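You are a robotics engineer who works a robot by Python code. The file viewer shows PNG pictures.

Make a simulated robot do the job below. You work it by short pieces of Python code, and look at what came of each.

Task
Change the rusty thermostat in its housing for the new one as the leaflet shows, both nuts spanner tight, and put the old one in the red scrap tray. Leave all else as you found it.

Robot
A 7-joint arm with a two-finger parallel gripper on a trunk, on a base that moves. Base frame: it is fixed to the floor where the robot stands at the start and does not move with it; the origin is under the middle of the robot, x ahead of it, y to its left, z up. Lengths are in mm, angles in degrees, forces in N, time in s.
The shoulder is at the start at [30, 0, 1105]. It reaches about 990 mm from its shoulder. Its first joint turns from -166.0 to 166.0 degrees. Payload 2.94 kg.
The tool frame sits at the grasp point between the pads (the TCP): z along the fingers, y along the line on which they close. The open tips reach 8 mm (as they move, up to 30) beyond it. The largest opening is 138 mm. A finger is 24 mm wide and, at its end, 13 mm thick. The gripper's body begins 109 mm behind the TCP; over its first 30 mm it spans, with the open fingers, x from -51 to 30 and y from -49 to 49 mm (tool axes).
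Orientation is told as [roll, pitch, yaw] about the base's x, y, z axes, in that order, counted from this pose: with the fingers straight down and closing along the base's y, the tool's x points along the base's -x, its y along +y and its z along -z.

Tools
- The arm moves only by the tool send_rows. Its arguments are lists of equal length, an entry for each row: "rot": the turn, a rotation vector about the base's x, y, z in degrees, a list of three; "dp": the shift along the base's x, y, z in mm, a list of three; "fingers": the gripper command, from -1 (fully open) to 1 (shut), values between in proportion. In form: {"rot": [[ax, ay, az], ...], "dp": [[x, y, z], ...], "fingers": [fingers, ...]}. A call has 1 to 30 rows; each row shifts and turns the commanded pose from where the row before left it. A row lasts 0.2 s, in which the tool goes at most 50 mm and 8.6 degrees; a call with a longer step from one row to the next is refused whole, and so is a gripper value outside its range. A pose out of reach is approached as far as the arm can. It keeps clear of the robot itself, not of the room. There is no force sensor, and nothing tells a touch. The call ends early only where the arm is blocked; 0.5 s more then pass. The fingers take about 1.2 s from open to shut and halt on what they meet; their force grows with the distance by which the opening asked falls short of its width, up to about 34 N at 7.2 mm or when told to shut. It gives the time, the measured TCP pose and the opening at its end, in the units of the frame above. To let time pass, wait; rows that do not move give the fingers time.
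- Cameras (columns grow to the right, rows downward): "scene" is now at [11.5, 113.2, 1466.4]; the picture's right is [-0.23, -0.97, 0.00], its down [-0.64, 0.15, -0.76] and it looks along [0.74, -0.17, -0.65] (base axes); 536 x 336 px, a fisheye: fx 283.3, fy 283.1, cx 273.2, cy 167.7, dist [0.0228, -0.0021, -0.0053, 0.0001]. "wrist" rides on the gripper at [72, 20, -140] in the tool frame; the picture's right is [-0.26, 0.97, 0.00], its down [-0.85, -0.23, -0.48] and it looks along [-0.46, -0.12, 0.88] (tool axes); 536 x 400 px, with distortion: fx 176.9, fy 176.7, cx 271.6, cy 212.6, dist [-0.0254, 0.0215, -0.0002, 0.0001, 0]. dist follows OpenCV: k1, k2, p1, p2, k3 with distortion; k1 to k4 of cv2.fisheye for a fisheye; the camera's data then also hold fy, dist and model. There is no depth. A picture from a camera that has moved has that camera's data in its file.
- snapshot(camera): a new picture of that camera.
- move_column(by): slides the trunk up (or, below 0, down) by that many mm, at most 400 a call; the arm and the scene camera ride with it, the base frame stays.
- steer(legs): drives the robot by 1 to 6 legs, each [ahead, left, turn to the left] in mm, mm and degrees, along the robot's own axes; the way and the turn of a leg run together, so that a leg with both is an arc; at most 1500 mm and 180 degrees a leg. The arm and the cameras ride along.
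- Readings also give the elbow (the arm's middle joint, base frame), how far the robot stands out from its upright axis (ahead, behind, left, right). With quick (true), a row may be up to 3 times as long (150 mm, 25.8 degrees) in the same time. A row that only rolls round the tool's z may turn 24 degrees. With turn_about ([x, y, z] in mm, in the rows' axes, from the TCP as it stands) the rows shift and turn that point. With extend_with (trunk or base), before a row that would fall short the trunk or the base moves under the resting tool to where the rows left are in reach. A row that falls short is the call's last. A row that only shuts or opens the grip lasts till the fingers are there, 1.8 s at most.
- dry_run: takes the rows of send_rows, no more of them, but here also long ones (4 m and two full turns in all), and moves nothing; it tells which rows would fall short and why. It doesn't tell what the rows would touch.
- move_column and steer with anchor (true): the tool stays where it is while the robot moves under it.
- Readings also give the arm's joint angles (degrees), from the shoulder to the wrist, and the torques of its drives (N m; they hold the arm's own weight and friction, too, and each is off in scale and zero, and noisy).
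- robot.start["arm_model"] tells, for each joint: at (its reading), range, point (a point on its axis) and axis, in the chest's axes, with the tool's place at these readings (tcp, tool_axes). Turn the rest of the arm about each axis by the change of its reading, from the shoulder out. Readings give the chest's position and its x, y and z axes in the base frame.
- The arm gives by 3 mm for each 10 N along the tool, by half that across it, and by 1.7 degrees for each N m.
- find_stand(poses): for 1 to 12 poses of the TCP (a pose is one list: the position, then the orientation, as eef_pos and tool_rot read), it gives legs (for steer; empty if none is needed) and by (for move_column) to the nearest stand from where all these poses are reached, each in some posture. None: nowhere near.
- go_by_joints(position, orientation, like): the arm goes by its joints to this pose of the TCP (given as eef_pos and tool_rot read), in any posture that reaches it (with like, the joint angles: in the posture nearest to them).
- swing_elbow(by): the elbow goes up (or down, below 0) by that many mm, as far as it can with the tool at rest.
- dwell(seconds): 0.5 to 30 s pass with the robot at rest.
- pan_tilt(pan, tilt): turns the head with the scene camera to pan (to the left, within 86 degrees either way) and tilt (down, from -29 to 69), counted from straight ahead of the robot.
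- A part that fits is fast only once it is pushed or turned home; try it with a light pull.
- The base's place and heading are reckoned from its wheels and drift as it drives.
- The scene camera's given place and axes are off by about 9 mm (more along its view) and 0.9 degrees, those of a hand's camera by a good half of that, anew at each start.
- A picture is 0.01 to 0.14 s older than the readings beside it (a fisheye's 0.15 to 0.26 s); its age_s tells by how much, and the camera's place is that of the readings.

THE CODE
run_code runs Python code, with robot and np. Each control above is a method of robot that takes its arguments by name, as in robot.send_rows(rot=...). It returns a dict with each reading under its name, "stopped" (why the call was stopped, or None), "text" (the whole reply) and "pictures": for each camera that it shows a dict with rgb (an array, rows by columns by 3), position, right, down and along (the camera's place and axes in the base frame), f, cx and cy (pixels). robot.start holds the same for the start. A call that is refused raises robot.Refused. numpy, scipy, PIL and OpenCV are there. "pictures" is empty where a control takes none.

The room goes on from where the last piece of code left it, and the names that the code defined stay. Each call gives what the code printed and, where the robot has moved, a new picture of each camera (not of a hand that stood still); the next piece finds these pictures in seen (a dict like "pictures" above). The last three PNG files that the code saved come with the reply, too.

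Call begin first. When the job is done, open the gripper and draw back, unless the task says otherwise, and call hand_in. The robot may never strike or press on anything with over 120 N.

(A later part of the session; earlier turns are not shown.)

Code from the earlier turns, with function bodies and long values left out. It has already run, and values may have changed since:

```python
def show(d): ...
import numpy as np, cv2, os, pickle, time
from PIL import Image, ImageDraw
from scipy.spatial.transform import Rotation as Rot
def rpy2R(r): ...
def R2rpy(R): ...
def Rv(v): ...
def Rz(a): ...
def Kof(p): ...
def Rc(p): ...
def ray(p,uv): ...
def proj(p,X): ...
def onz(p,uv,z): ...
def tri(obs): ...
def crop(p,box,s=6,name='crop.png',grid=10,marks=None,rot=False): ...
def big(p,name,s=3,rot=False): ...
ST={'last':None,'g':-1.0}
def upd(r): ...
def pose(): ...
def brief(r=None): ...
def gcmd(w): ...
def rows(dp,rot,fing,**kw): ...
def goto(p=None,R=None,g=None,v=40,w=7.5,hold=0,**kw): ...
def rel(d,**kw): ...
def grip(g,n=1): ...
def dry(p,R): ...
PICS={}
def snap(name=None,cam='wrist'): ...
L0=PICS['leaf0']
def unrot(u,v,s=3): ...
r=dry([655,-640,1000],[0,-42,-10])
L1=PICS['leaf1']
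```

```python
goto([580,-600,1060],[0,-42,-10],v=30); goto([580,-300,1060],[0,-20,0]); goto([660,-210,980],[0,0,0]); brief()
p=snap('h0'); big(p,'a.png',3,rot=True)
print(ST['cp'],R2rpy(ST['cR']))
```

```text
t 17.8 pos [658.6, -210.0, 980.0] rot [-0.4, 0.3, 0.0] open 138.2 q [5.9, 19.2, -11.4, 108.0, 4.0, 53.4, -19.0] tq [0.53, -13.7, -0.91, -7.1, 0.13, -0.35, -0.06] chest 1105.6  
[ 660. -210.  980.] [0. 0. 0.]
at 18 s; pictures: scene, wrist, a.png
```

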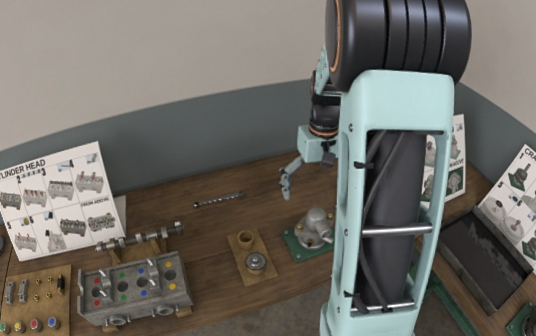

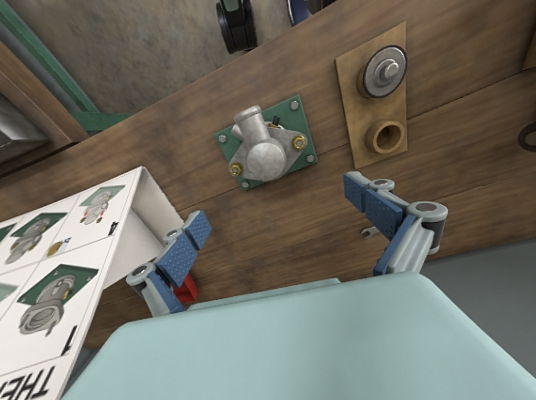

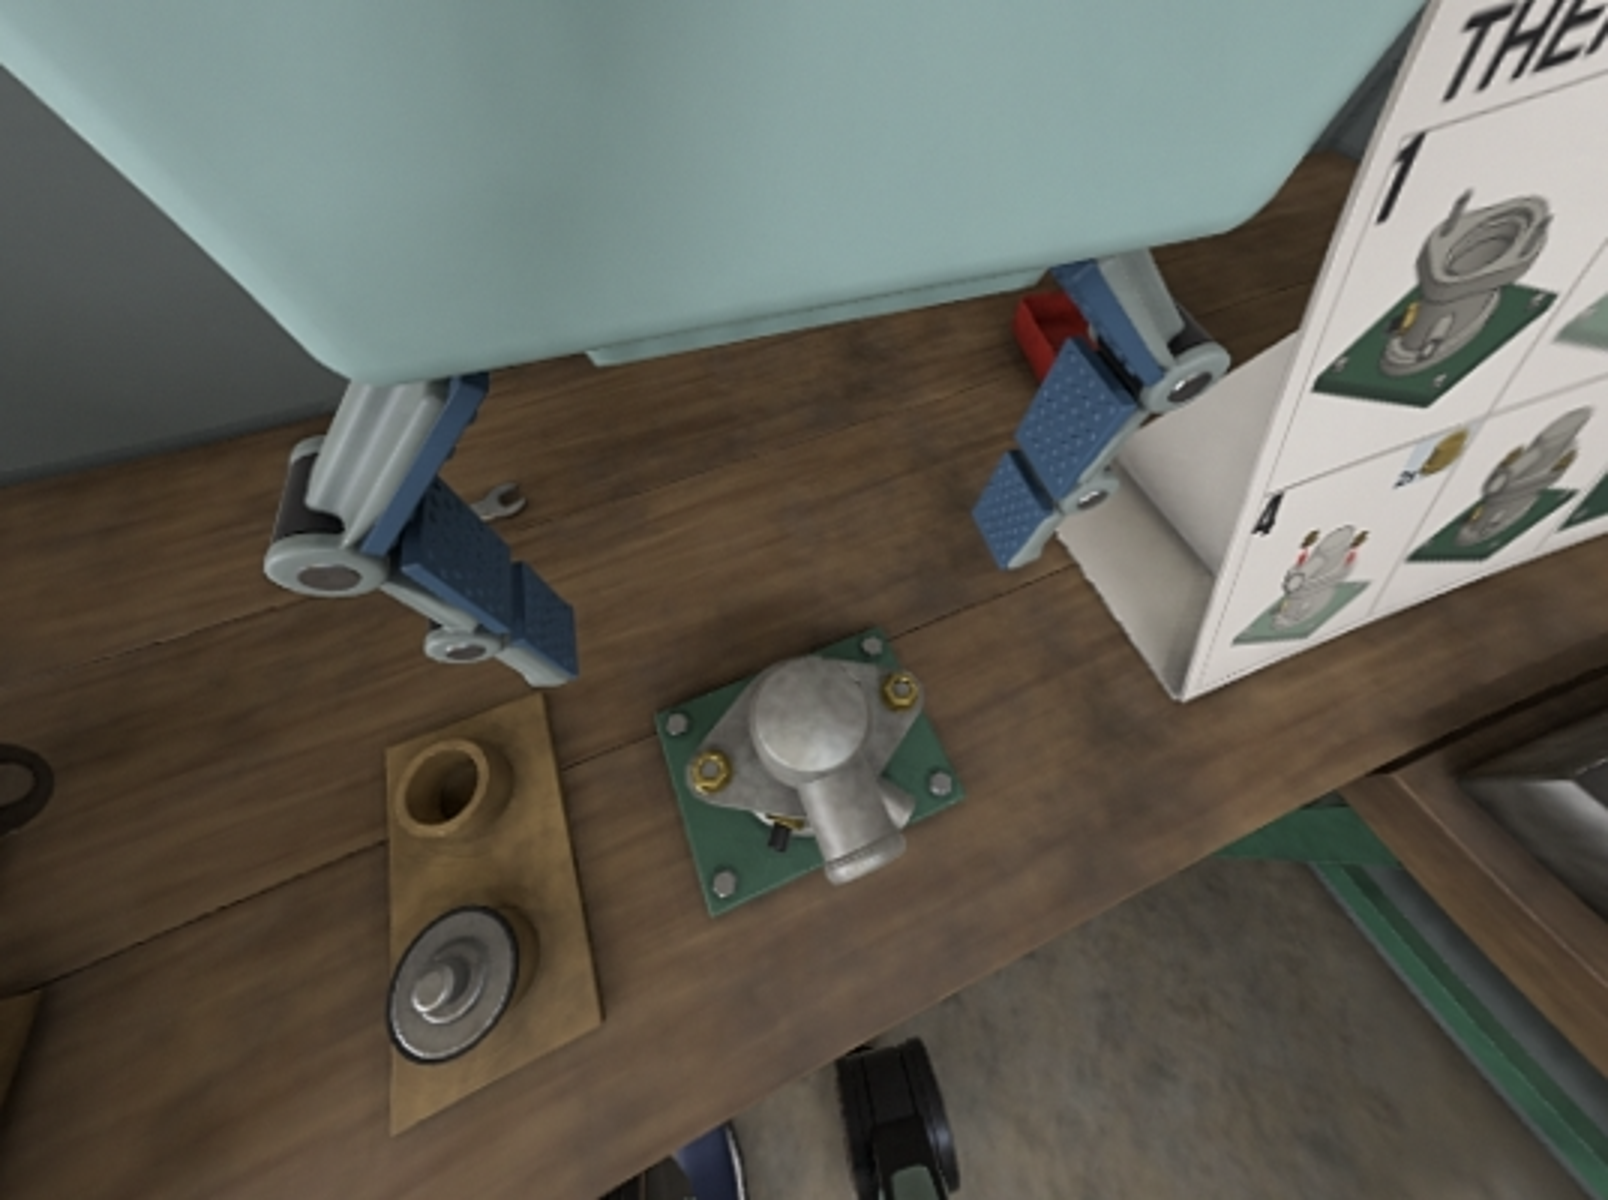

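```python
views=[([700,-130,970],[0,0,0]),([640,-60,960],[0,0,0]),([740,-230,980],[0,10,0]),([600,-210,960],[0,-15,0]),
([640,-170,965],[0,0,45]),([650,-150,965],[0,0,90]),([640,-120,980],[12,0,90]),([620,-160,965],[0,0,135]),
([650,-250,975],[0,0,45]),([660,-200,965],[0,0,-45]),([640,-240,965],[0,0,-90]),([640,-170,975],[-10,0,-90]),([620,-200,965],[0,0,-135]),([600,-170,965],[0,0,-175])]
for i,(pp,rr) in enumerate(views):
    goto(pp,rr,hold=2); r=ST['last']
    p=snap('c%d'%i); p['cp']=ST['cp'].copy();p['cR']=ST['cR'].copy()
    print(i,np.round(p['tp']-ST['cp'],1),np.round(np.degrees(Rot.from_matrix(p['tR']@ST['cR'].T).as_rotvec()),2),r['joint angles'],r['chest position'])
    if r['stopped']: break
def sheet(names,name,cols=3,s=1):
    ims=[Image.fromarray(PICS[n]['rgb']) for n in names]
    W,H=ims[0].size; nr=(len(ims)+cols-1)//cols
    I=Image.new('RGB',(W*cols,H*nr))
    for i,m in enumerate(ims):
        ImageDraw.Draw(m).text((5,5),names[i],fill=(255,255,0)); I.paste(m,((i%cols)*W,(i//cols)*H))
    I.save(name)
sheet(['c%d'%i for i in range(9)],'a.png'); sheet(['c%d'%i for i in range(9,14)],'b.png')
```

```text
0 [ 1.  -0.5 -1.3] [-0.3  0.1  0. ] [-1.9, 23.3, -8.6, 103.5, 3.8, 53.6, -8.2] [199.1, -87.0, 1105.6]
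1 [ 0.6 -0.7  0.1] [-0.4 -0.1 -0.1] [-9.9, 15.8, -6.7, 116.5, 1.9, 47.8, 2.3] [199.2, -87.0, 1105.6]
2 [ 1.2 -0.6  1.9] [-0.2   0.2   0.14] [7.9, 38.3, -10.1, 77.4, 3.3, 74.5, -17.6] [198.9, -86.8, 1105.6]
3 [ 0.2 -3.6  2.6] [-0.19 -0.1  -0.25] [13.9, 5.0, -8.9, 132.8, 13.2, 29.0, -33.3] [198.9, -87.0, 1105.6]
4 [ 0.4 -2.1  1.8] [0. 0. 0.] [9.9, 16.1, -1.9, 114.7, 0.7, 49.2, -57.1] [199.1, -86.9, 1105.6]
5 [ 0.7 -1.9  1.8] [-0.1  0.  -0.2] [14.1, 17.2, 6.7, 113.3, -2.8, 49.6, -95.9] [199.1, -86.9, 1105.6]
6 [-0.5 -0.8  1.8] [-0.1 -0.2 -0.2] [10.1, 21.7, 7.6, 104.6, -3.8, 65.6, -90.7] [198.9, -87.0, 1105.6]
7 [-0.8 -1.7  0.9] [ 0.14 -0.14 -0.  ] [23.1, 13.4, 13.8, 119.2, -4.1, 47.7, -141.9] [199.1, -86.9, 1105.6]
8 [-0.8 -0.7 -0.8] [ 0.14  0.14 -0.2 ] [18.4, 19.7, -3.6, 107.8, 1.7, 52.7, -67.5] [199.1, -86.9, 1105.6]
9 [ 0.8 -1.  -0.8] [-0.35 -0.07 -0.  ] [-2.5, 20.9, -20.3, 109.6, 8.7, 50.9, 22.9] [199.2, -87.0, 1105.7]
10 [-0.3 -2.9 -1.1] [ 0.2 -0.  -0.2] [-4.5, 21.4, -30.1, 110.8, 13.8, 51.4, 57.6] [199.2, -86.9, 1105.7]
11 [0.9 0.  0.7] [ 0.   0.2 -0.2] [-12.9, 24.5, -28.8, 104.8, 10.0, 63.7, 70.3] [199.2, -86.9, 1105.7]
12 [-0.5 -2.2 -0.2] [ 0.14  0.14 -0.2 ] [-17.6, 18.2, -39.1, 117.0, 15.1, 49.8, 105.2] [199.2, -86.9, 1105.6]
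13 [ 0.6 -1.7  0.2] [ 0.21 -0.08 -0.1 ] [-31.2, 16.0, -49.4, 122.2, 16.4, 48.5, 147.0] [199.2, -86.9, 1105.1]
at 42 s; pictures: scene, wrist, a.png, b.png
```

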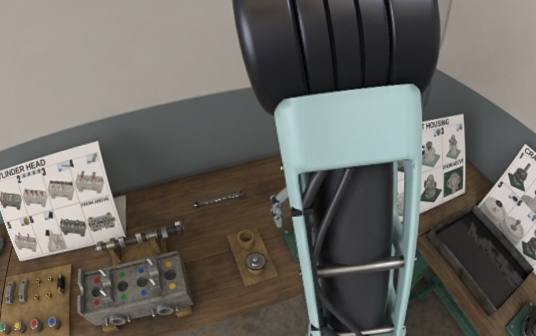

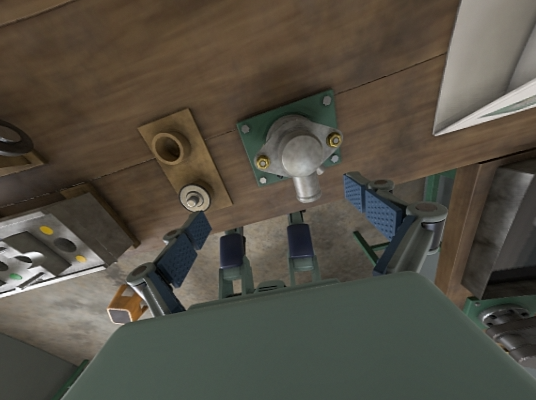

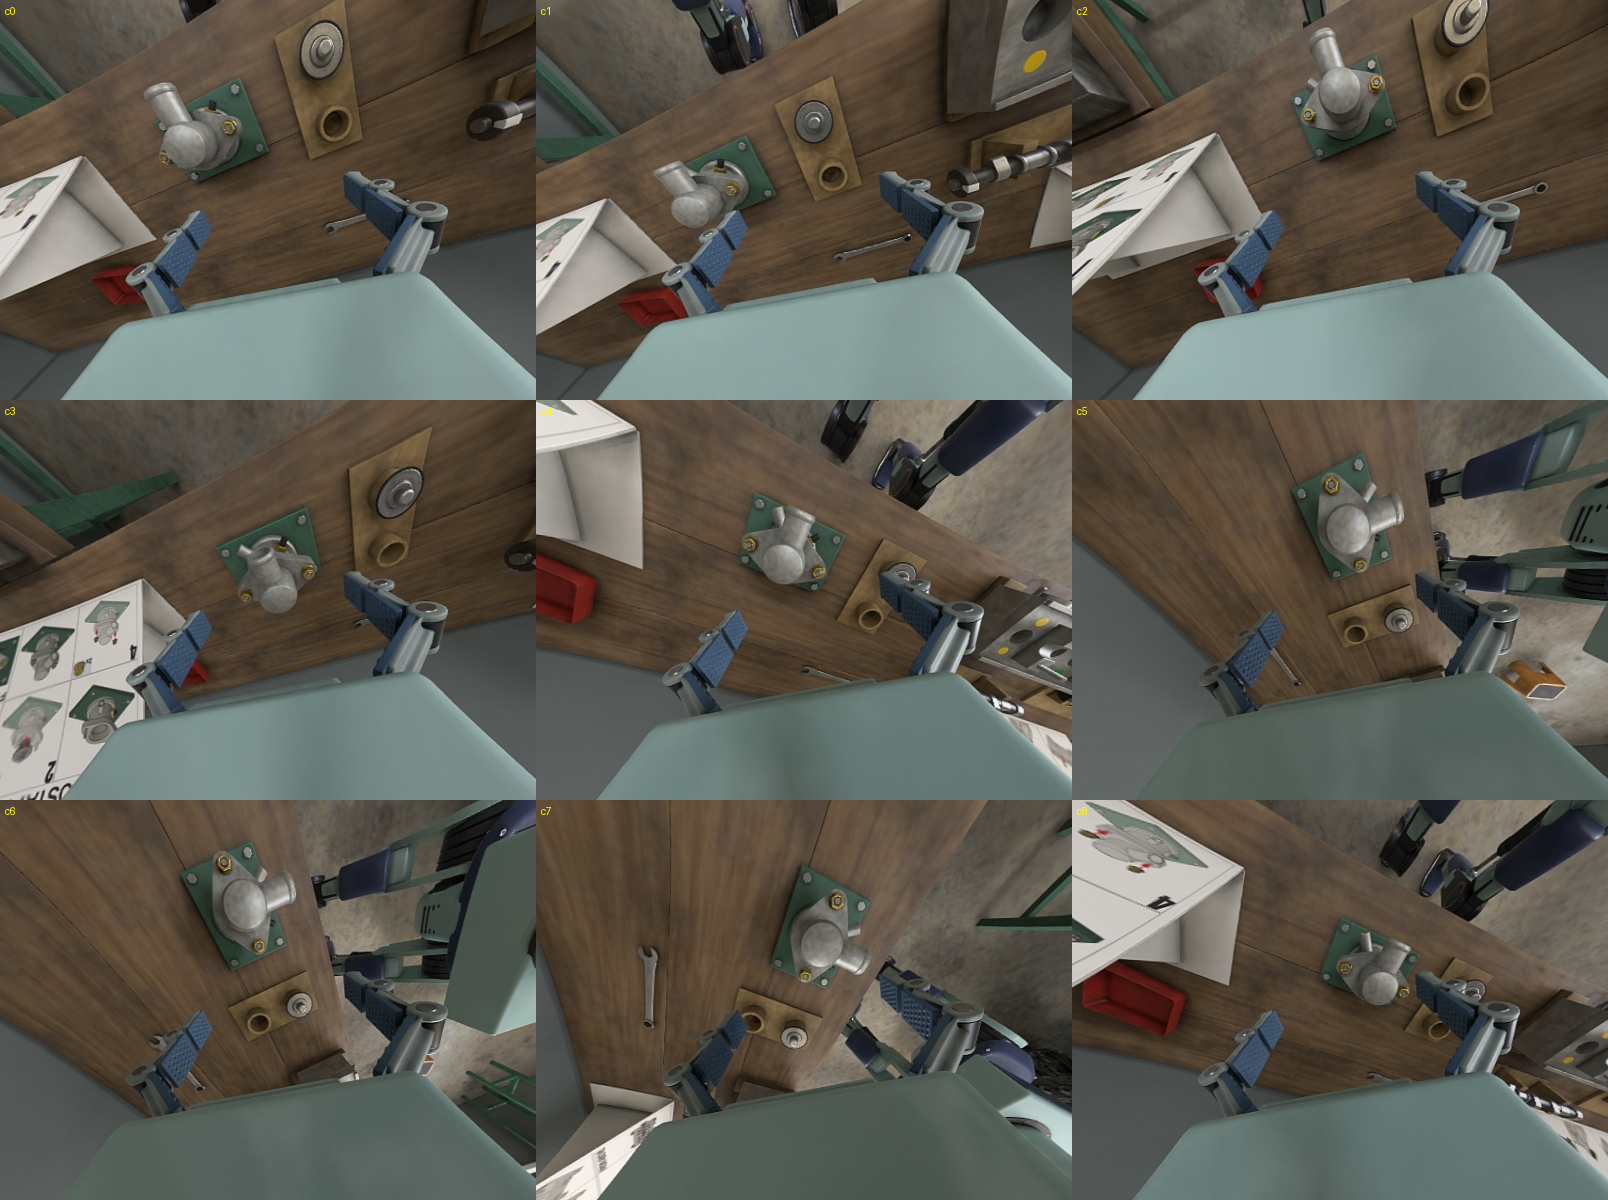

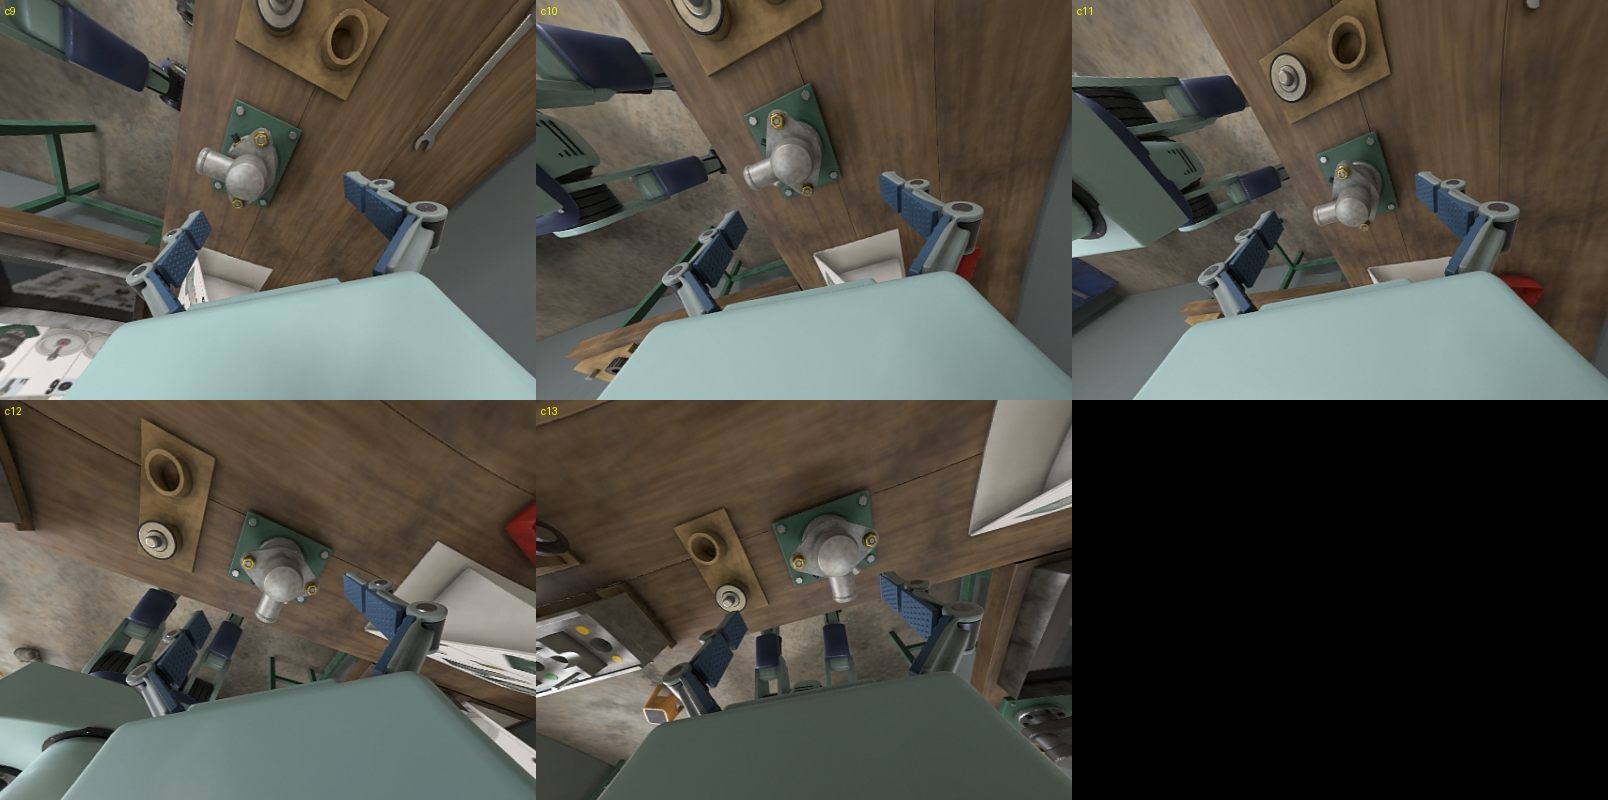

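```python
lib3=r'''
def projm(p,X):
    # fast projection for radial / fisheye
    Rm=p['Rm'] if 'Rm' in p else Rc(p)
    c=(X-np.array(p['position']))@Rm
    z=np.maximum(c[...,2],1e-3); x=c[...,0]/z; y=c[...,1]/z; r2=x*x+y*y
    d=p['dist']
    if p.get('model')=='fisheye':
        r=np.sqrt(r2)+1e-12; th=np.arctan(r); t2=th*th
        s=th*(1+t2*(d[0]+t2*(d[1]+t2*(d[2]+t2*d[3]))))/r; xd=x*s; yd=y*s
    else:
        s=1+r2*(d[0]+r2*(d[1]+r2*d[4])); xd=x*s+2*d[2]*x*y+d[3]*(r2+2*x*x); yd=y*s+d[2]*(r2+2*y*y)+2*d[3]*x*y
    return np.stack([xd*p['f']+p['cx'],yd*p.get('fy',p['f'])+p['cy']],-1)
def grid_xy(c,half,res,z):
    hx,hy=(half,half) if np.isscalar(half) else half
    xs=c[0]+hx-(np.arange(int(round(2*hx/res)))+.5)*res; ys=c[1]+hy-(np.arange(int(round(2*hy/res)))+.5)*res
    X,Y=np.meshgrid(xs,ys,indexing='ij'); return np.stack([X,Y,np.full_like(X,z)],-1)
def ortho(p,c,half,res,z,img=None,interp=cv2.INTER_CUBIC):
    uv=projm(p,grid_xy(c,half,res,z)).astype(np.float32)
    return cv2.remap(p['rgb'] if img is None else img,uv[...,0],uv[...,1],interp)
def orthoI(p,c,half,res,z,tick=10,polys=(),label=None):
    I=Image.fromarray(ortho(p,c,half,res,z)); D=ImageDraw.Draw(I)
    hx,hy=(half,half) if np.isscalar(half) else half
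    f=lambda x,y:((c[1]+hy-y)/res-.5,(c[0]+hx-x)/res-.5)
    if tick:
        for x in np.arange(np.ceil((c[0]-hx)/tick)*tick,c[0]+hx,tick):
            v=f(x,0)[1]; D.line([(0,v),(6,v)],fill=(255,255,0)); D.text((8,v-5),'%d'%x,fill=(255,255,0))
        for y in np.arange(np.ceil((c[1]-hy)/tick)*tick,c[1]+hy,tick):
            u=f(0,y)[0]; D.line([(u,0),(u,6)],fill=(255,255,0)); D.text((u-8,8),'%d'%y,fill=(255,255,0))
    for P in polys:
        P=np.array(P).reshape(-1,np.array(P).shape[-1])
        if len(P)==1:
            u,v=f(*P[0,:2]); D.line([(u-4,v),(u+4,v)],fill=(255,0,255)); D.line([(u,v-4),(u,v+4)],fill=(255,0,255))
        else: D.line([f(*q[:2]) for q in P],fill=(0,255,255))
    if label: D.text((I.size[0]-60,I.size[1]-14),label,fill=(255,255,0))
    return I
def tile(ims,name,cols=3):
    W=max(m.size[0] for m in ims);H=max(m.size[1] for m in ims); nr=(len(ims)+cols-1)//cols
    I=Image.new('RGB',(W*cols,H*nr))
    for i,m in enumerate(ims): I.paste(m,((i%cols)*W,(i//cols)*H))
    I.save(name)
'''
open('lib3.py','w').write(lib3); exec(lib3)
tile([orthoI(PICS[n],(740,-130),(260,330),1.0,750,tick=50,label=n) for n in ['c0','c5','c10','c13']],'a.png',2)
p=PICS['c0']; 
for n in ['c0','c5','c10','h0']:
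    p=PICS[n]; print(np.round(p['tR'].T@(p['position']-p['tp']),2), np.round(p['tR'].T@Rc(p),4).T.tolist())
```

```text
[  72.55   19.66 -141.18] [[-0.264, 0.9645, -0.0006], [-0.8484, -0.2325, -0.4756], [-0.4588, -0.1251, 0.8797]]
[  70.12   20.16 -140.28] [[-0.2615, 0.9652, -0.0013], [-0.8496, -0.2308, -0.4742], [-0.458, -0.1229, 0.8804]]
[  73.66   21.24 -139.44] [[-0.2633, 0.9647, -0.0006], [-0.8479, -0.2317, -0.4769], [-0.4602, -0.125, 0.879]]
[  71.24   21.32 -140.88] [[-0.2624, 0.9649, 0.0007], [-0.8485, -0.2304, -0.4763], [-0.4595, -0.1256, 0.8793]]
at 42 s; pictures: a.png
```

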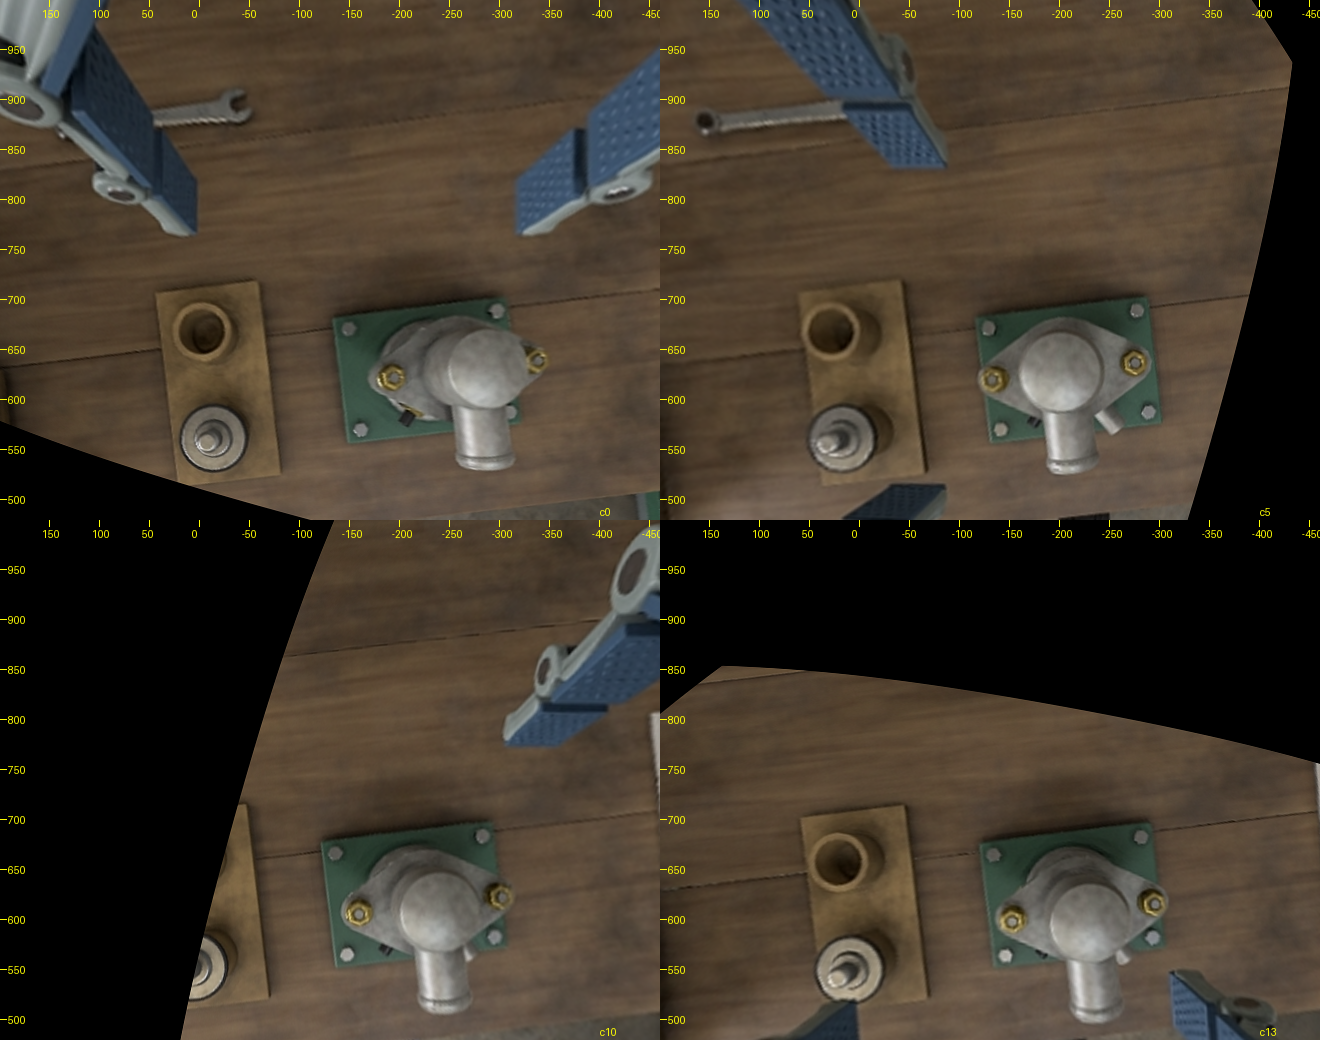

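```python
lib4=r'''
from scipy.optimize import least_squares
from scipy import ndimage as ndi
from scipy.sparse import lil_matrix
MT0=np.array([72.,20,-140])
MR0=Rc(dict(right=[-0.2628,0.9649,0],down=[-0.8485,-0.2311,-0.4760],along=[-0.4593,-0.1251,0.8794]))
def gmask(opening=138):
    m=np.ones((400,536),np.uint8)
    cv2.fillPoly(m,[np.array([(55,400),(120,318),(150,312),(424,265),(536,380),(536,400)])],0)
    if opening>130:
        cv2.fillPoly(m,[np.array([(120,280),(163,228),(200,206),(216,228),(188,315),(148,322)]),np.array([(340,168),(397,174),(452,203),(447,252),(422,277),(370,280),(378,240),(341,200)])],0)
    m[:2]=0;m[:,:2]=0;m[:,-2:]=0
    return m
def woodmask(p):
    im=cv2.GaussianBlur(p['rgb'].astype(np.float32),(0,0),1.0)+1
    rg=im[...,0]/im[...,1]; gb=im[...,1]/im[...,2]
    m=(rg>1.14)&(rg<1.5)&(gb>1.14)&(gb<1.62)
    m=cv2.morphologyEx(m.astype(np.uint8),cv2.MORPH_CLOSE,np.ones((3,3),np.uint8))
    return m&gmask(p.get('open',138))
def gray(p):
    if 'lg' not in p: p['lg']=np.log(p['rgb'].astype(np.float32).mean(2)+8)
    return p['lg']
def patch(p,X,half,res,sig=(1.2,9)):
    pad=int(2*sig[1]/res)*res
    uv=projm(p,grid_xy(X,half+pad,res,X[2])).astype(np.float32)
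    a=cv2.remap(gray(p),uv[...,0],uv[...,1],cv2.INTER_CUBIC,borderMode=cv2.BORDER_REPLICATE)
    a=cv2.GaussianBlur(a,(0,0),sig[0]/res)-cv2.GaussianBlur(a,(0,0),sig[1]/res)
    k=int(round(pad/res)); return a[k:-k,k:-k]
def visfrac(p,X,half,mask):
    G=grid_xy(X,half,half/8,X[2]); c=(G-p['position'])@Rc(p)
    if (c[...,2]/np.linalg.norm(c,axis=-1)).min()<0.42: return 0.
    uv=projm(p,G).astype(np.float32)
    return cv2.remap(mask,uv[...,0],uv[...,1],cv2.INTER_NEAREST).mean()
def ncc(A,T,res):
    C=cv2.matchTemplate(A,T,cv2.TM_CCOEFF_NORMED); i,j=np.unravel_index(C.argmax(),C.shape)
    if i in(0,C.shape[0]-1) or j in(0,C.shape[1]-1): return None
    g=np.array([C[i+1,j]-C[i-1,j],C[i,j+1]-C[i,j-1]])/2
    H=np.array([[C[i+1,j]-2*C[i,j]+C[i-1,j],0],[0,C[i,j+1]-2*C[i,j]+C[i,j-1]]]);H[0,1]=H[1,0]=(C[i+1,j+1]-C[i+1,j-1]-C[i-1,j+1]+C[i-1,j-1])/4
    if np.linalg.eigvalsh(H).max()>=-1e-6: return None
    d=-np.linalg.solve(H,g)
    if np.abs(d).max()>1.5: return None
    s=-(np.array([i,j])+d-(np.array(C.shape)-1)/2)*res
    return s,float(C[i,j]),-H/res**2
def withpose(p,pos,Rm):
    q=dict(p); q['position']=np.array(pos); q['Rm']=Rm; q['right'],q['down'],q['along']=Rm.T; return q
def toolmeas(p):
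    # mean of the tool reading and the tool pose implied by the camera reading
    R1=p['tR']; R2=Rc(p)@MR0.T
    Rm=Rot.from_matrix(np.array([R1,R2])).mean().as_matrix()
    t=(p['tp']+np.array(p['position'])-Rm@MT0)/2
    return t,Rm
'''
open('lib4.py','w').write(lib4); exec(lib4)
names=['c%d'%i for i in range(14)]
for n in names:
    p=PICS[n]; R2=Rc(p)@MR0.T; t2=p['position']-p['tR']@MT0
    print(n,np.round(p['tp']-p['cp'],1),np.round(t2-p['cp'],1),np.round(np.degrees(Rot.from_matrix(p['tR']@p['cR'].T).as_rotvec()),2),np.round(np.degrees(Rot.from_matrix(R2@p['cR'].T).as_rotvec()),2))
tile([Image.fromarray(PICS[n]['rgb']*woodmask(PICS[n])[...,None]) for n in ['c0','c3','c5','c7','c10','c13']],'a.png')
```

```text
c0 [ 1.  -0.5 -1.3] [ 0.5 -0.8 -0.1] [-0.3  0.1  0. ] [-0.26  0.12 -0.07]
c1 [ 0.6 -0.7  0.1] [ 1.2 -0.   0.7] [-0.4 -0.1 -0.1] [-0.36  0.06 -0.03]
c2 [ 1.2 -0.6  1.9] [ 0.9 -1.9  2.1] [-0.2   0.2   0.14] [-0.18  0.18  0.06]
c3 [ 0.2 -3.6  2.6] [-0.8 -3.9  3.3] [-0.19 -0.1  -0.25] [-0.13 -0.08 -0.15]
c4 [ 0.4 -2.1  1.8] [ 0.6 -1.3  1.1] [0. 0. 0.] [-0.04 -0.01  0.06]
c5 [ 0.7 -1.9  1.8] [ 0.6 -0.   2.1] [-0.1  0.  -0.2] [-0.19  0.1  -0.12]
c6 [-0.5 -0.8  1.8] [-0.5  0.5  2.5] [-0.1 -0.2 -0.2] [-0.14 -0.41 -0.11]
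c7 [-0.8 -1.7  0.9] [-0.7 -0.9  1.5] [ 0.14 -0.14 -0.  ] [ 0.07 -0.14  0.01]
c8 [-0.8 -0.7 -0.8] [-1.  -2.4  0.5] [ 0.14  0.14 -0.2 ] [ 0.15  0.18 -0.2 ]
c9 [ 0.8 -1.  -0.8] [ 1.4  0.2 -1.2] [-0.35 -0.07 -0.  ] [-0.32 -0.02  0.06]
c10 [-0.3 -2.9 -1.1] [ 1.  -1.2 -1.7] [ 0.2 -0.  -0.2] [ 0.14 -0.02 -0.23]
c11 [0.9 0.  0.7] [-0.3  0.4 -1. ] [ 0.   0.2 -0.2] [-0.04  0.13 -0.21]
c12 [-0.5 -2.2 -0.2] [ 0.1  0.4 -0. ] [ 0.14  0.14 -0.2 ] [ 0.23  0.08 -0.24]
c13 [ 0.6 -1.7  0.2] [ 1.1 -1.  -1.1] [ 0.21 -0.08 -0.1 ] [ 0.12  0.06 -0.11]
at 42 s; pictures: a.png
```

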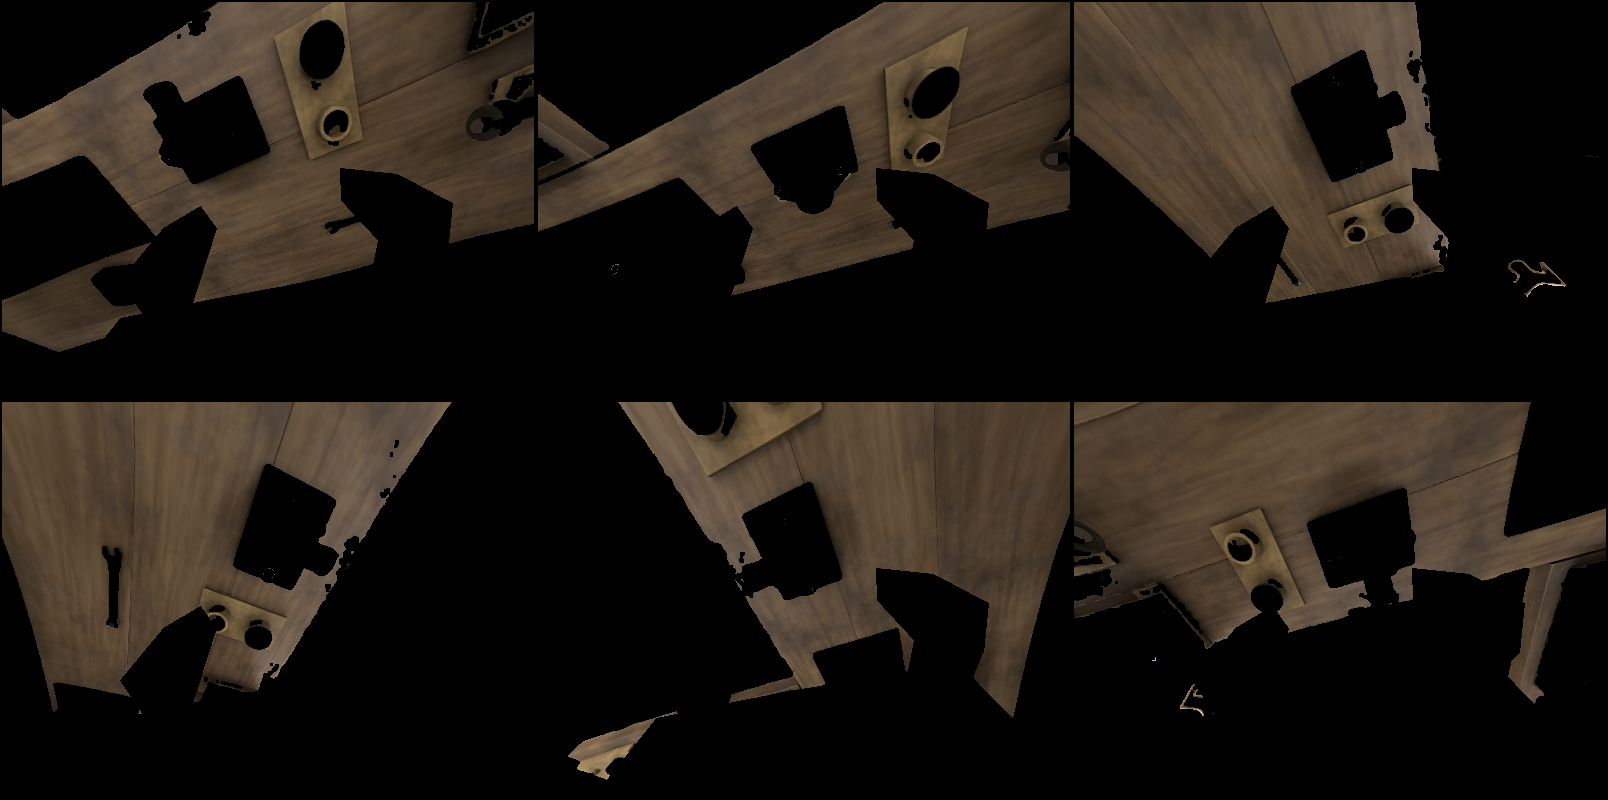

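```python
names=['c%d'%i for i in range(14)]+['h0']
for n in names:
    PICS[n]['wm']=woodmask(PICS[n]); PICS[n]['gm']=gmask()
# features
feats=[]
for x in np.arange(530,1000,35):
    for y in np.arange(-420,170,35):
        if x<520-0.1*(y+100)+10: continue
        if 490<x<745 and -110<y<85: continue
        feats.append(dict(X=np.array([x,y,750.]),half=22,kind='t'))
for xy in [(672,-140),(690,-283),(572,-152),(588,-295)]:
    feats.append(dict(X=np.array([*xy,765.]),half=10,kind='b'))
for xy in [(714,-52),(702,48),(524,-76),(514,24)]:
    feats.append(dict(X=np.array([*xy,758.]),half=12,kind='w'))
TM={n:toolmeas(PICS[n]) for n in names}
CUR={n:withpose(PICS[n],TM[n][0]+TM[n][1]@MT0,TM[n][1]@MR0) for n in names}
def track(feats,CUR,search=12,res=1.0,thr=0.6):
    obs=[]
    for k,f in enumerate(feats):
        X=f['X'];h=f['half']
        vs=[n for n in CUR if visfrac(CUR[n],X,h+4,CUR[n]['wm' if f['kind']=='t' else 'gm'])>0.985]
        if len(vs)<3: continue
        def q(n):
            d=CUR[n]['position']-X; r=np.linalg.norm(d); return d[2]/r/r/((-d@Rc(CUR[n])[:,2])/r)**0.5
        vs.sort(key=lambda n:-q(n))
        A={n:patch(CUR[n],X,h+search,res) for n in vs}
        best=None
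        for ref in vs[:3]:
            T=patch(CUR[ref],X,h,res); m={n:ncc(A[n],T,res) for n in vs}
            m={n:v for n,v in m.items() if v and v[1]>thr}
            if best is None or len(m)>len(best): best=m
        m=best
        if len(m)<3: continue
        T=np.mean([patch(CUR[n],X+np.r_[v[0],0],h,res) for n,v in m.items()],0)
        m={n:ncc(A[n],T,res) for n in vs}; m={n:v for n,v in m.items() if v and v[1]>thr+0.1}
        if len(m)<3: continue
        f['T']=T
        for n,v in m.items():
            H=v[2]/max(1-v[1],0.04)
            obs.append((k,n,projm(CUR[n],X+np.r_[v[0],0]),np.linalg.cholesky(H).T,v[1]))
    return obs
def BA(feats,obs,names,x0=None):
    ks=sorted(set(o[0] for o in obs)); ki={k:i for i,k in enumerate(ks)}; ni={n:i for i,n in enumerate(names)}
    N=len(names)
    dc=np.array([ray(CUR[o[1]],o[2])@Rc(CUR[o[1]]) for o in obs]); Ls=np.array([o[3] for o in obs])
    oi=np.array([ni[o[1]] for o in obs]); ok=np.array([ki[o[0]] for o in obs]); ist=np.array([feats[k]['kind']=='t' for k in ks])
    def cams(x):
        mt=MT0+x[:3]; mr=Rv(x[3:6])@MR0; P=[];Rs=[]
        for i,n in enumerate(names):
            v=x[7+6*i:13+6*i]; Rt=Rv(v[3:])@TM[n][1]; P.append(TM[n][0]+v[:3]+Rt@mt); Rs.append(Rt@mr)
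        return np.array(P),np.array(Rs)
    def pts(x):
        X=x[7+6*N:].reshape(-1,3).copy(); X[ist,2]=x[6]; return X
    def resid(x):
        P,Rs=cams(x); X=pts(x)
        d=np.einsum('nij,nj->ni',Rs[oi],dc); Y=P[oi]+d*((X[ok,2]-P[oi,2])/d[:,2])[:,None]
        e=np.einsum('nij,nj->ni',Ls,(Y-X[ok])[:,:2])*3
        v=x[7:7+6*N].reshape(-1,6)/np.array([.5,.5,.5,.06,.06,.06])
        return np.r_[e.ravel(),v.ravel(),x[:3]/5,x[3:6]/0.6,(x[7+6*N:].reshape(-1,3)[ist,2]-750)*1e-3]
    xi=np.r_[np.zeros(6),750,np.zeros(6*N),np.array([feats[k]['X'] for k in ks]).ravel()]
    if x0 is not None: xi[:7+6*N]=x0[:7+6*N]
    s=least_squares(resid,xi,loss='soft_l1',f_scale=1.5,max_nfev=25,x_scale='jac')
    x=s.x;P,Rs=cams(x);X=pts(x)
    for i,n in enumerate(names): CUR[n]=withpose(PICS[n],P[i],Rs[i])
    for k in ks: feats[k]['X']=X[ki[k]]
    r=resid(x)[:2*len(obs)]
    cov=np.linalg.pinv(s.jac.T@s.jac)
    print('nobs',len(obs),'med',np.median(np.abs(r)).round(2),'mount',x[:6].round(2),'zt',x[6].round(2),'sd',np.sqrt(np.diag(cov)[:7]).round(2))
    return x
t0=time.time()
obs=track(feats,CUR); xb=BA(feats,obs,names); print(time.time()-t0)
obs=track(feats,CUR,search=4); xb=BA(feats,obs,names,xb); print(time.time()-t0)
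print(xb[7:7+6*len(names)].reshape(-1,6).round(2))
for f in feats[-8:]: print(f['kind'],f['X'].round(1))
```

```text
nobs 945 med 0.56 mount [ 1.12  0.18  0.17 -0.1   0.02 -0.02] zt 750.36 sd [0.49 0.46 4.53 0.05 0.04 0.35 5.48]
27.373912811279297
nobs 1070 med 0.24 mount [  0.21  -2.31 -18.46  -0.51  -0.29  -0.31] zt 808.5 sd [0.28 0.21 6.2  0.02 0.02 0.16 6.06]
54.982423305511475
[[-1.450e+00  1.800e-01  1.300e-01  3.000e-02 -2.000e-02 -1.000e-02]
 [-2.500e-01 -1.124e+01  1.700e-01 -1.000e-02 -1.000e-02 -3.000e-02]
 [-1.760e+00  1.100e-01 -2.900e-01  3.000e-02 -3.000e-02  1.000e-02]
 [ 0.000e+00  0.000e+00 -0.000e+00 -0.000e+00 -0.000e+00 -0.000e+00]
 [-9.000e-01  4.000e-02  8.000e-02  7.000e-02 -2.000e-02 -2.000e-02]
 [ 2.000e-01  3.800e-01 -5.200e-01 -2.000e-02  3.000e-02  8.000e-02]
 [-2.320e+00 -2.000e-02  3.900e-01 -3.000e-02 -0.000e+00  3.000e-02]
 [-5.000e-02  9.000e-02 -4.000e-02 -2.000e-02 -1.000e-02  4.000e-02]
 [-4.700e-01  6.000e-02  8.000e-02  1.100e-01 -5.000e-02 -6.000e-02]
 [-5.200e-01 -3.900e-01  2.500e-01 -4.000e-02 -3.000e-02  0.000e+00]
 [ 5.000e-02  3.100e-01  3.000e-01  3.000e-02  2.000e-02  3.000e-02]
 [-1.520e+00  2.600e-01 -1.000e-01  1.000e-02  1.000e-02  7.000e-02]
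 [ 3.000e-01 -6.000e-02  4.000e-02  1.000e-02 -0.000e+00 -0.000e+00]
 [-3.700e-01  4.000e-02  1.300e-01  5.000e-02 -7.000e-02 -7.000e-02]
 [ 1.700e-01  1.000e-02 -1.120e+00 -2.000e-02  1.000e-01 -7.000e-02]]
b [ 670.4 -144.   823. ]
b [ 687.  -272.3  822.4]
b [ 579.3 -151.3  823.8]
b [ 594.  -284.9  823.6]
w [710.  -65.6 815.9]
w [696.2  19.7 816.5]
w [536.5 -84.1 814.4]
w [521.2  -1.  815.6]
at 42 s; pictures: none, as the robot has not moved
```

```python
lib5=r'''
import scipy.sparse as sp
from scipy.sparse.linalg import spsolve
WC=dict(f=176.9,fy=176.7,cx=271.6,cy=212.6,dist=np.array([-0.0254,0.0215,-0.0002,0.0001,0]),model='radial',position=np.zeros(3),Rm=np.eye(3))
def pixW(p,X,L):
    J=np.array([(projm(p,X+e)-projm(p,X-e))/2 for e in np.eye(3)[:2]]).T
    return L@np.linalg.inv(J)
def BA(feats,obs,names,x0=None,wt=3.0,iters=8,mp=None):
    ks=sorted(set(o[0] for o in obs)); ki={k:i for i,k in enumerate(ks)}; ni={n:i for i,n in enumerate(names)}
    N=len(names);M=len(obs)
    uv=np.array([o[2] for o in obs]); Ls=np.array([pixW(CUR[o[1]],feats[o[0]]['X'],o[3]) for o in obs])*wt
    oi=np.array([ni[o[1]] for o in obs]); ok=np.array([ki[o[0]] for o in obs]); ist=np.array([feats[k]['kind']=='t' for k in ks])
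    def cams(x):
        mt=MT0+x[:3]; mr=Rv(x[3:6])@MR0; v=x[7:7+6*N].reshape(-1,6)
        Rt=Rv(v[:,3:])@np.array([TM[n][1] for n in names]); P=np.array([TM[n][0] for n in names])+v[:,:3]+Rt@mt
        return P,Rt@mr
    def pts(x):
        X=x[7+6*N:].reshape(-1,3).copy(); X[ist,2]=x[6]; return X
    def res(x):
        P,Rs=cams(x); X=pts(x); c=np.einsum('nji,nj->ni',Rs[oi],X[ok]-P[oi])
        return np.einsum('nij,nj->ni',Ls,projm(WC,c)-uv)
    x=np.r_[np.zeros(6),750,np.zeros(6*N),np.array([feats[k]['X'] for k in ks]).ravel()]
    if x0 is not None: x[:min(len(x0),7+6*N)]=x0[:7+6*N]
    pw=np.r_[1/np.array([3,3,4.]),np.ones(3)/0.4,1e-4,np.tile(1/np.array([.45,.45,.45,.05,.05,.05]),N),np.full(3*len(ks),1e-3)]
    pm=np.r_[np.zeros(6),750,np.zeros(6*N),x[7+6*N:]]
    if mp is not None:
        for i,(m,s) in mp.items(): pm[i]=m; pw[i]=1/s
    for it in range(iters):
        r=res(x); w=1/np.sqrt(1+(r**2).sum(1)/1.5**2); I=[];Jx=[];V=[]; h=1e-4
        def add(cols,dx):
            d=(res(x+dx*h)-r)/h*w[:,None]
            for a in range(2): I.append(2*np.arange(M)+a);Jx.append(cols);V.append(d[:,a])
        for j in range(7):
            dx=np.zeros_like(x);dx[j]=1; add(np.full(M,j),dx)
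        for j in range(6):
            dx=np.zeros_like(x);dx[7+j:7+6*N:6]=1; add(7+6*oi+j,dx)
        for j in range(3):
            dx=np.zeros_like(x);dx[7+6*N+j::3]=1; add(7+6*N+3*ok+j,dx)
        J=sp.csr_matrix((np.concatenate(V),(np.concatenate(I),np.concatenate(Jx))),shape=(2*M,len(x)))
        H=(J.T@J).toarray()+np.diag(pw**2); g=J.T@(r*w[:,None]).ravel()+pw**2*(x-pm)
        x=x-np.linalg.solve(H,g)
    P,Rs=cams(x);X=pts(x)
    for i,n in enumerate(names): CUR[n]=withpose(PICS[n],P[i],Rs[i])
    for k in ks: feats[k]['X']=X[ki[k]]
    print('nobs',M,'med',np.median(np.abs(res(x))).round(2),'mount',x[:6].round(2),'zt',x[6].round(2),'sd',np.sqrt(np.diag(np.linalg.inv(H))[:7]).round(2))
    return x[:7+6*N]
'''
open('lib5.py','w').write(lib5); exec(lib5)
np.set_printoptions(suppress=True,linewidth=170)
def mkfeats():
    feats=[]
    for x in np.arange(530,1000,35):
        for y in np.arange(-420,170,35):
            if x<520-0.1*(y+100)+10: continue
            if 490<x<745 and -110<y<85: continue
            feats.append(dict(X=np.array([x,y,750.]),half=22,kind='t'))
    for xy in [(672,-140),(690,-283),(572,-152),(588,-295)]: feats.append(dict(X=np.array([*xy,765.]),half=10,kind='b'))
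    for xy in [(714,-52),(702,48),(524,-76),(514,24)]: feats.append(dict(X=np.array([*xy,758.]),half=12,kind='w'))
    return feats
feats=mkfeats()
CUR={n:withpose(PICS[n],TM[n][0]+TM[n][1]@MT0,TM[n][1]@MR0) for n in names}
t0=time.time()
obs=track(feats,CUR); xb=BA(feats,obs,names); print(time.time()-t0)
for it in range(2):
    obs=track(feats,CUR,search=4); xb=BA(feats,obs,names,xb,wt=5); print(time.time()-t0)
print(xb[7:7+6*len(names)].reshape(-1,6).round(2))
for f in feats[-8:]: print(f['kind'],f['X'].round(1))
```

```text
nobs 945 med 0.27 mount [ 0.33 -2.06 -9.34 -0.52 -0.29 -0.05] zt 799.49 sd [0.19 0.17 1.63 0.02 0.02 0.11 1.51]
8.668420314788818
nobs 1189 med 0.39 mount [  0.38  -2.12 -10.01  -0.52  -0.3   -0.12] zt 800.43 sd [0.17 0.16 1.29 0.01 0.02 0.09 1.08]
17.78118872642517
nobs 1188 med 0.4 mount [ 0.38 -2.12 -9.99 -0.52 -0.3  -0.12] zt 800.43 sd [0.17 0.16 1.29 0.01 0.02 0.09 1.08]
25.367513179779053
[[-0.78 -0.12  0.23  0.03 -0.02 -0.01]
 [-0.64 -0.09  0.26 -0.01 -0.01  0.02]
 [ 0.05 -0.25 -0.36  0.04 -0.02  0.01]
 [-0.1   0.38 -0.78 -0.01 -0.03  0.02]
 [-0.36  0.1   0.2   0.06 -0.03 -0.03]
 [ 0.61  0.47 -0.32 -0.02  0.02  0.08]
 [-0.02  0.09  0.44  0.    0.    0.02]
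 [ 0.21  0.21  0.17 -0.02 -0.01  0.04]
 [-0.18  0.19  0.24  0.09 -0.04 -0.07]
 [-0.16 -0.65  0.29 -0.05 -0.03 -0.01]
 [ 0.14 -0.01  0.33  0.03  0.01  0.02]
 [ 0.39 -0.07 -0.18  0.03  0.03  0.05]
 [ 0.38 -0.23  0.17  0.02 -0.   -0.01]
 [-0.22  0.08  0.28  0.06 -0.07 -0.07]
 [ 0.68 -0.1  -0.98 -0.02  0.11 -0.07]]
b [ 670.7 -144.   814.8]
b [ 686.8 -272.8  814.4]
b [ 579.3 -151.3  815.3]
b [ 594.1 -284.8  815.7]
w [710.3 -65.6 808. ]
w [697.7  19.5 808.3]
w [537.2 -83.5 806.4]
w [519.6   3.1 806.4]
at 42 s; pictures: none, as the robot has not moved
```

```python
rel([0,0,50])
med=np.median(np.array([PICS[n]['rgb'] for n in names]),0).astype(np.uint8)
a=crop(med,(170,200,220,260),14,None,grid=5); b=crop(med,(335,163,385,223),14,None,grid=5); tile([a,b],'a.png',2)
ims=[crop(CUR[n],np.r_[projm(CUR[n],np.array([632,-212,900]))-[55,50],projm(CUR[n],np.array([632,-212,900]))+[55,50]].round(),6,None) for n in ['c1','c3','c8','c9']]
tile(ims,'b.png',2)
```

```text
at 43 s; pictures: scene, wrist, a.png, b.png
```

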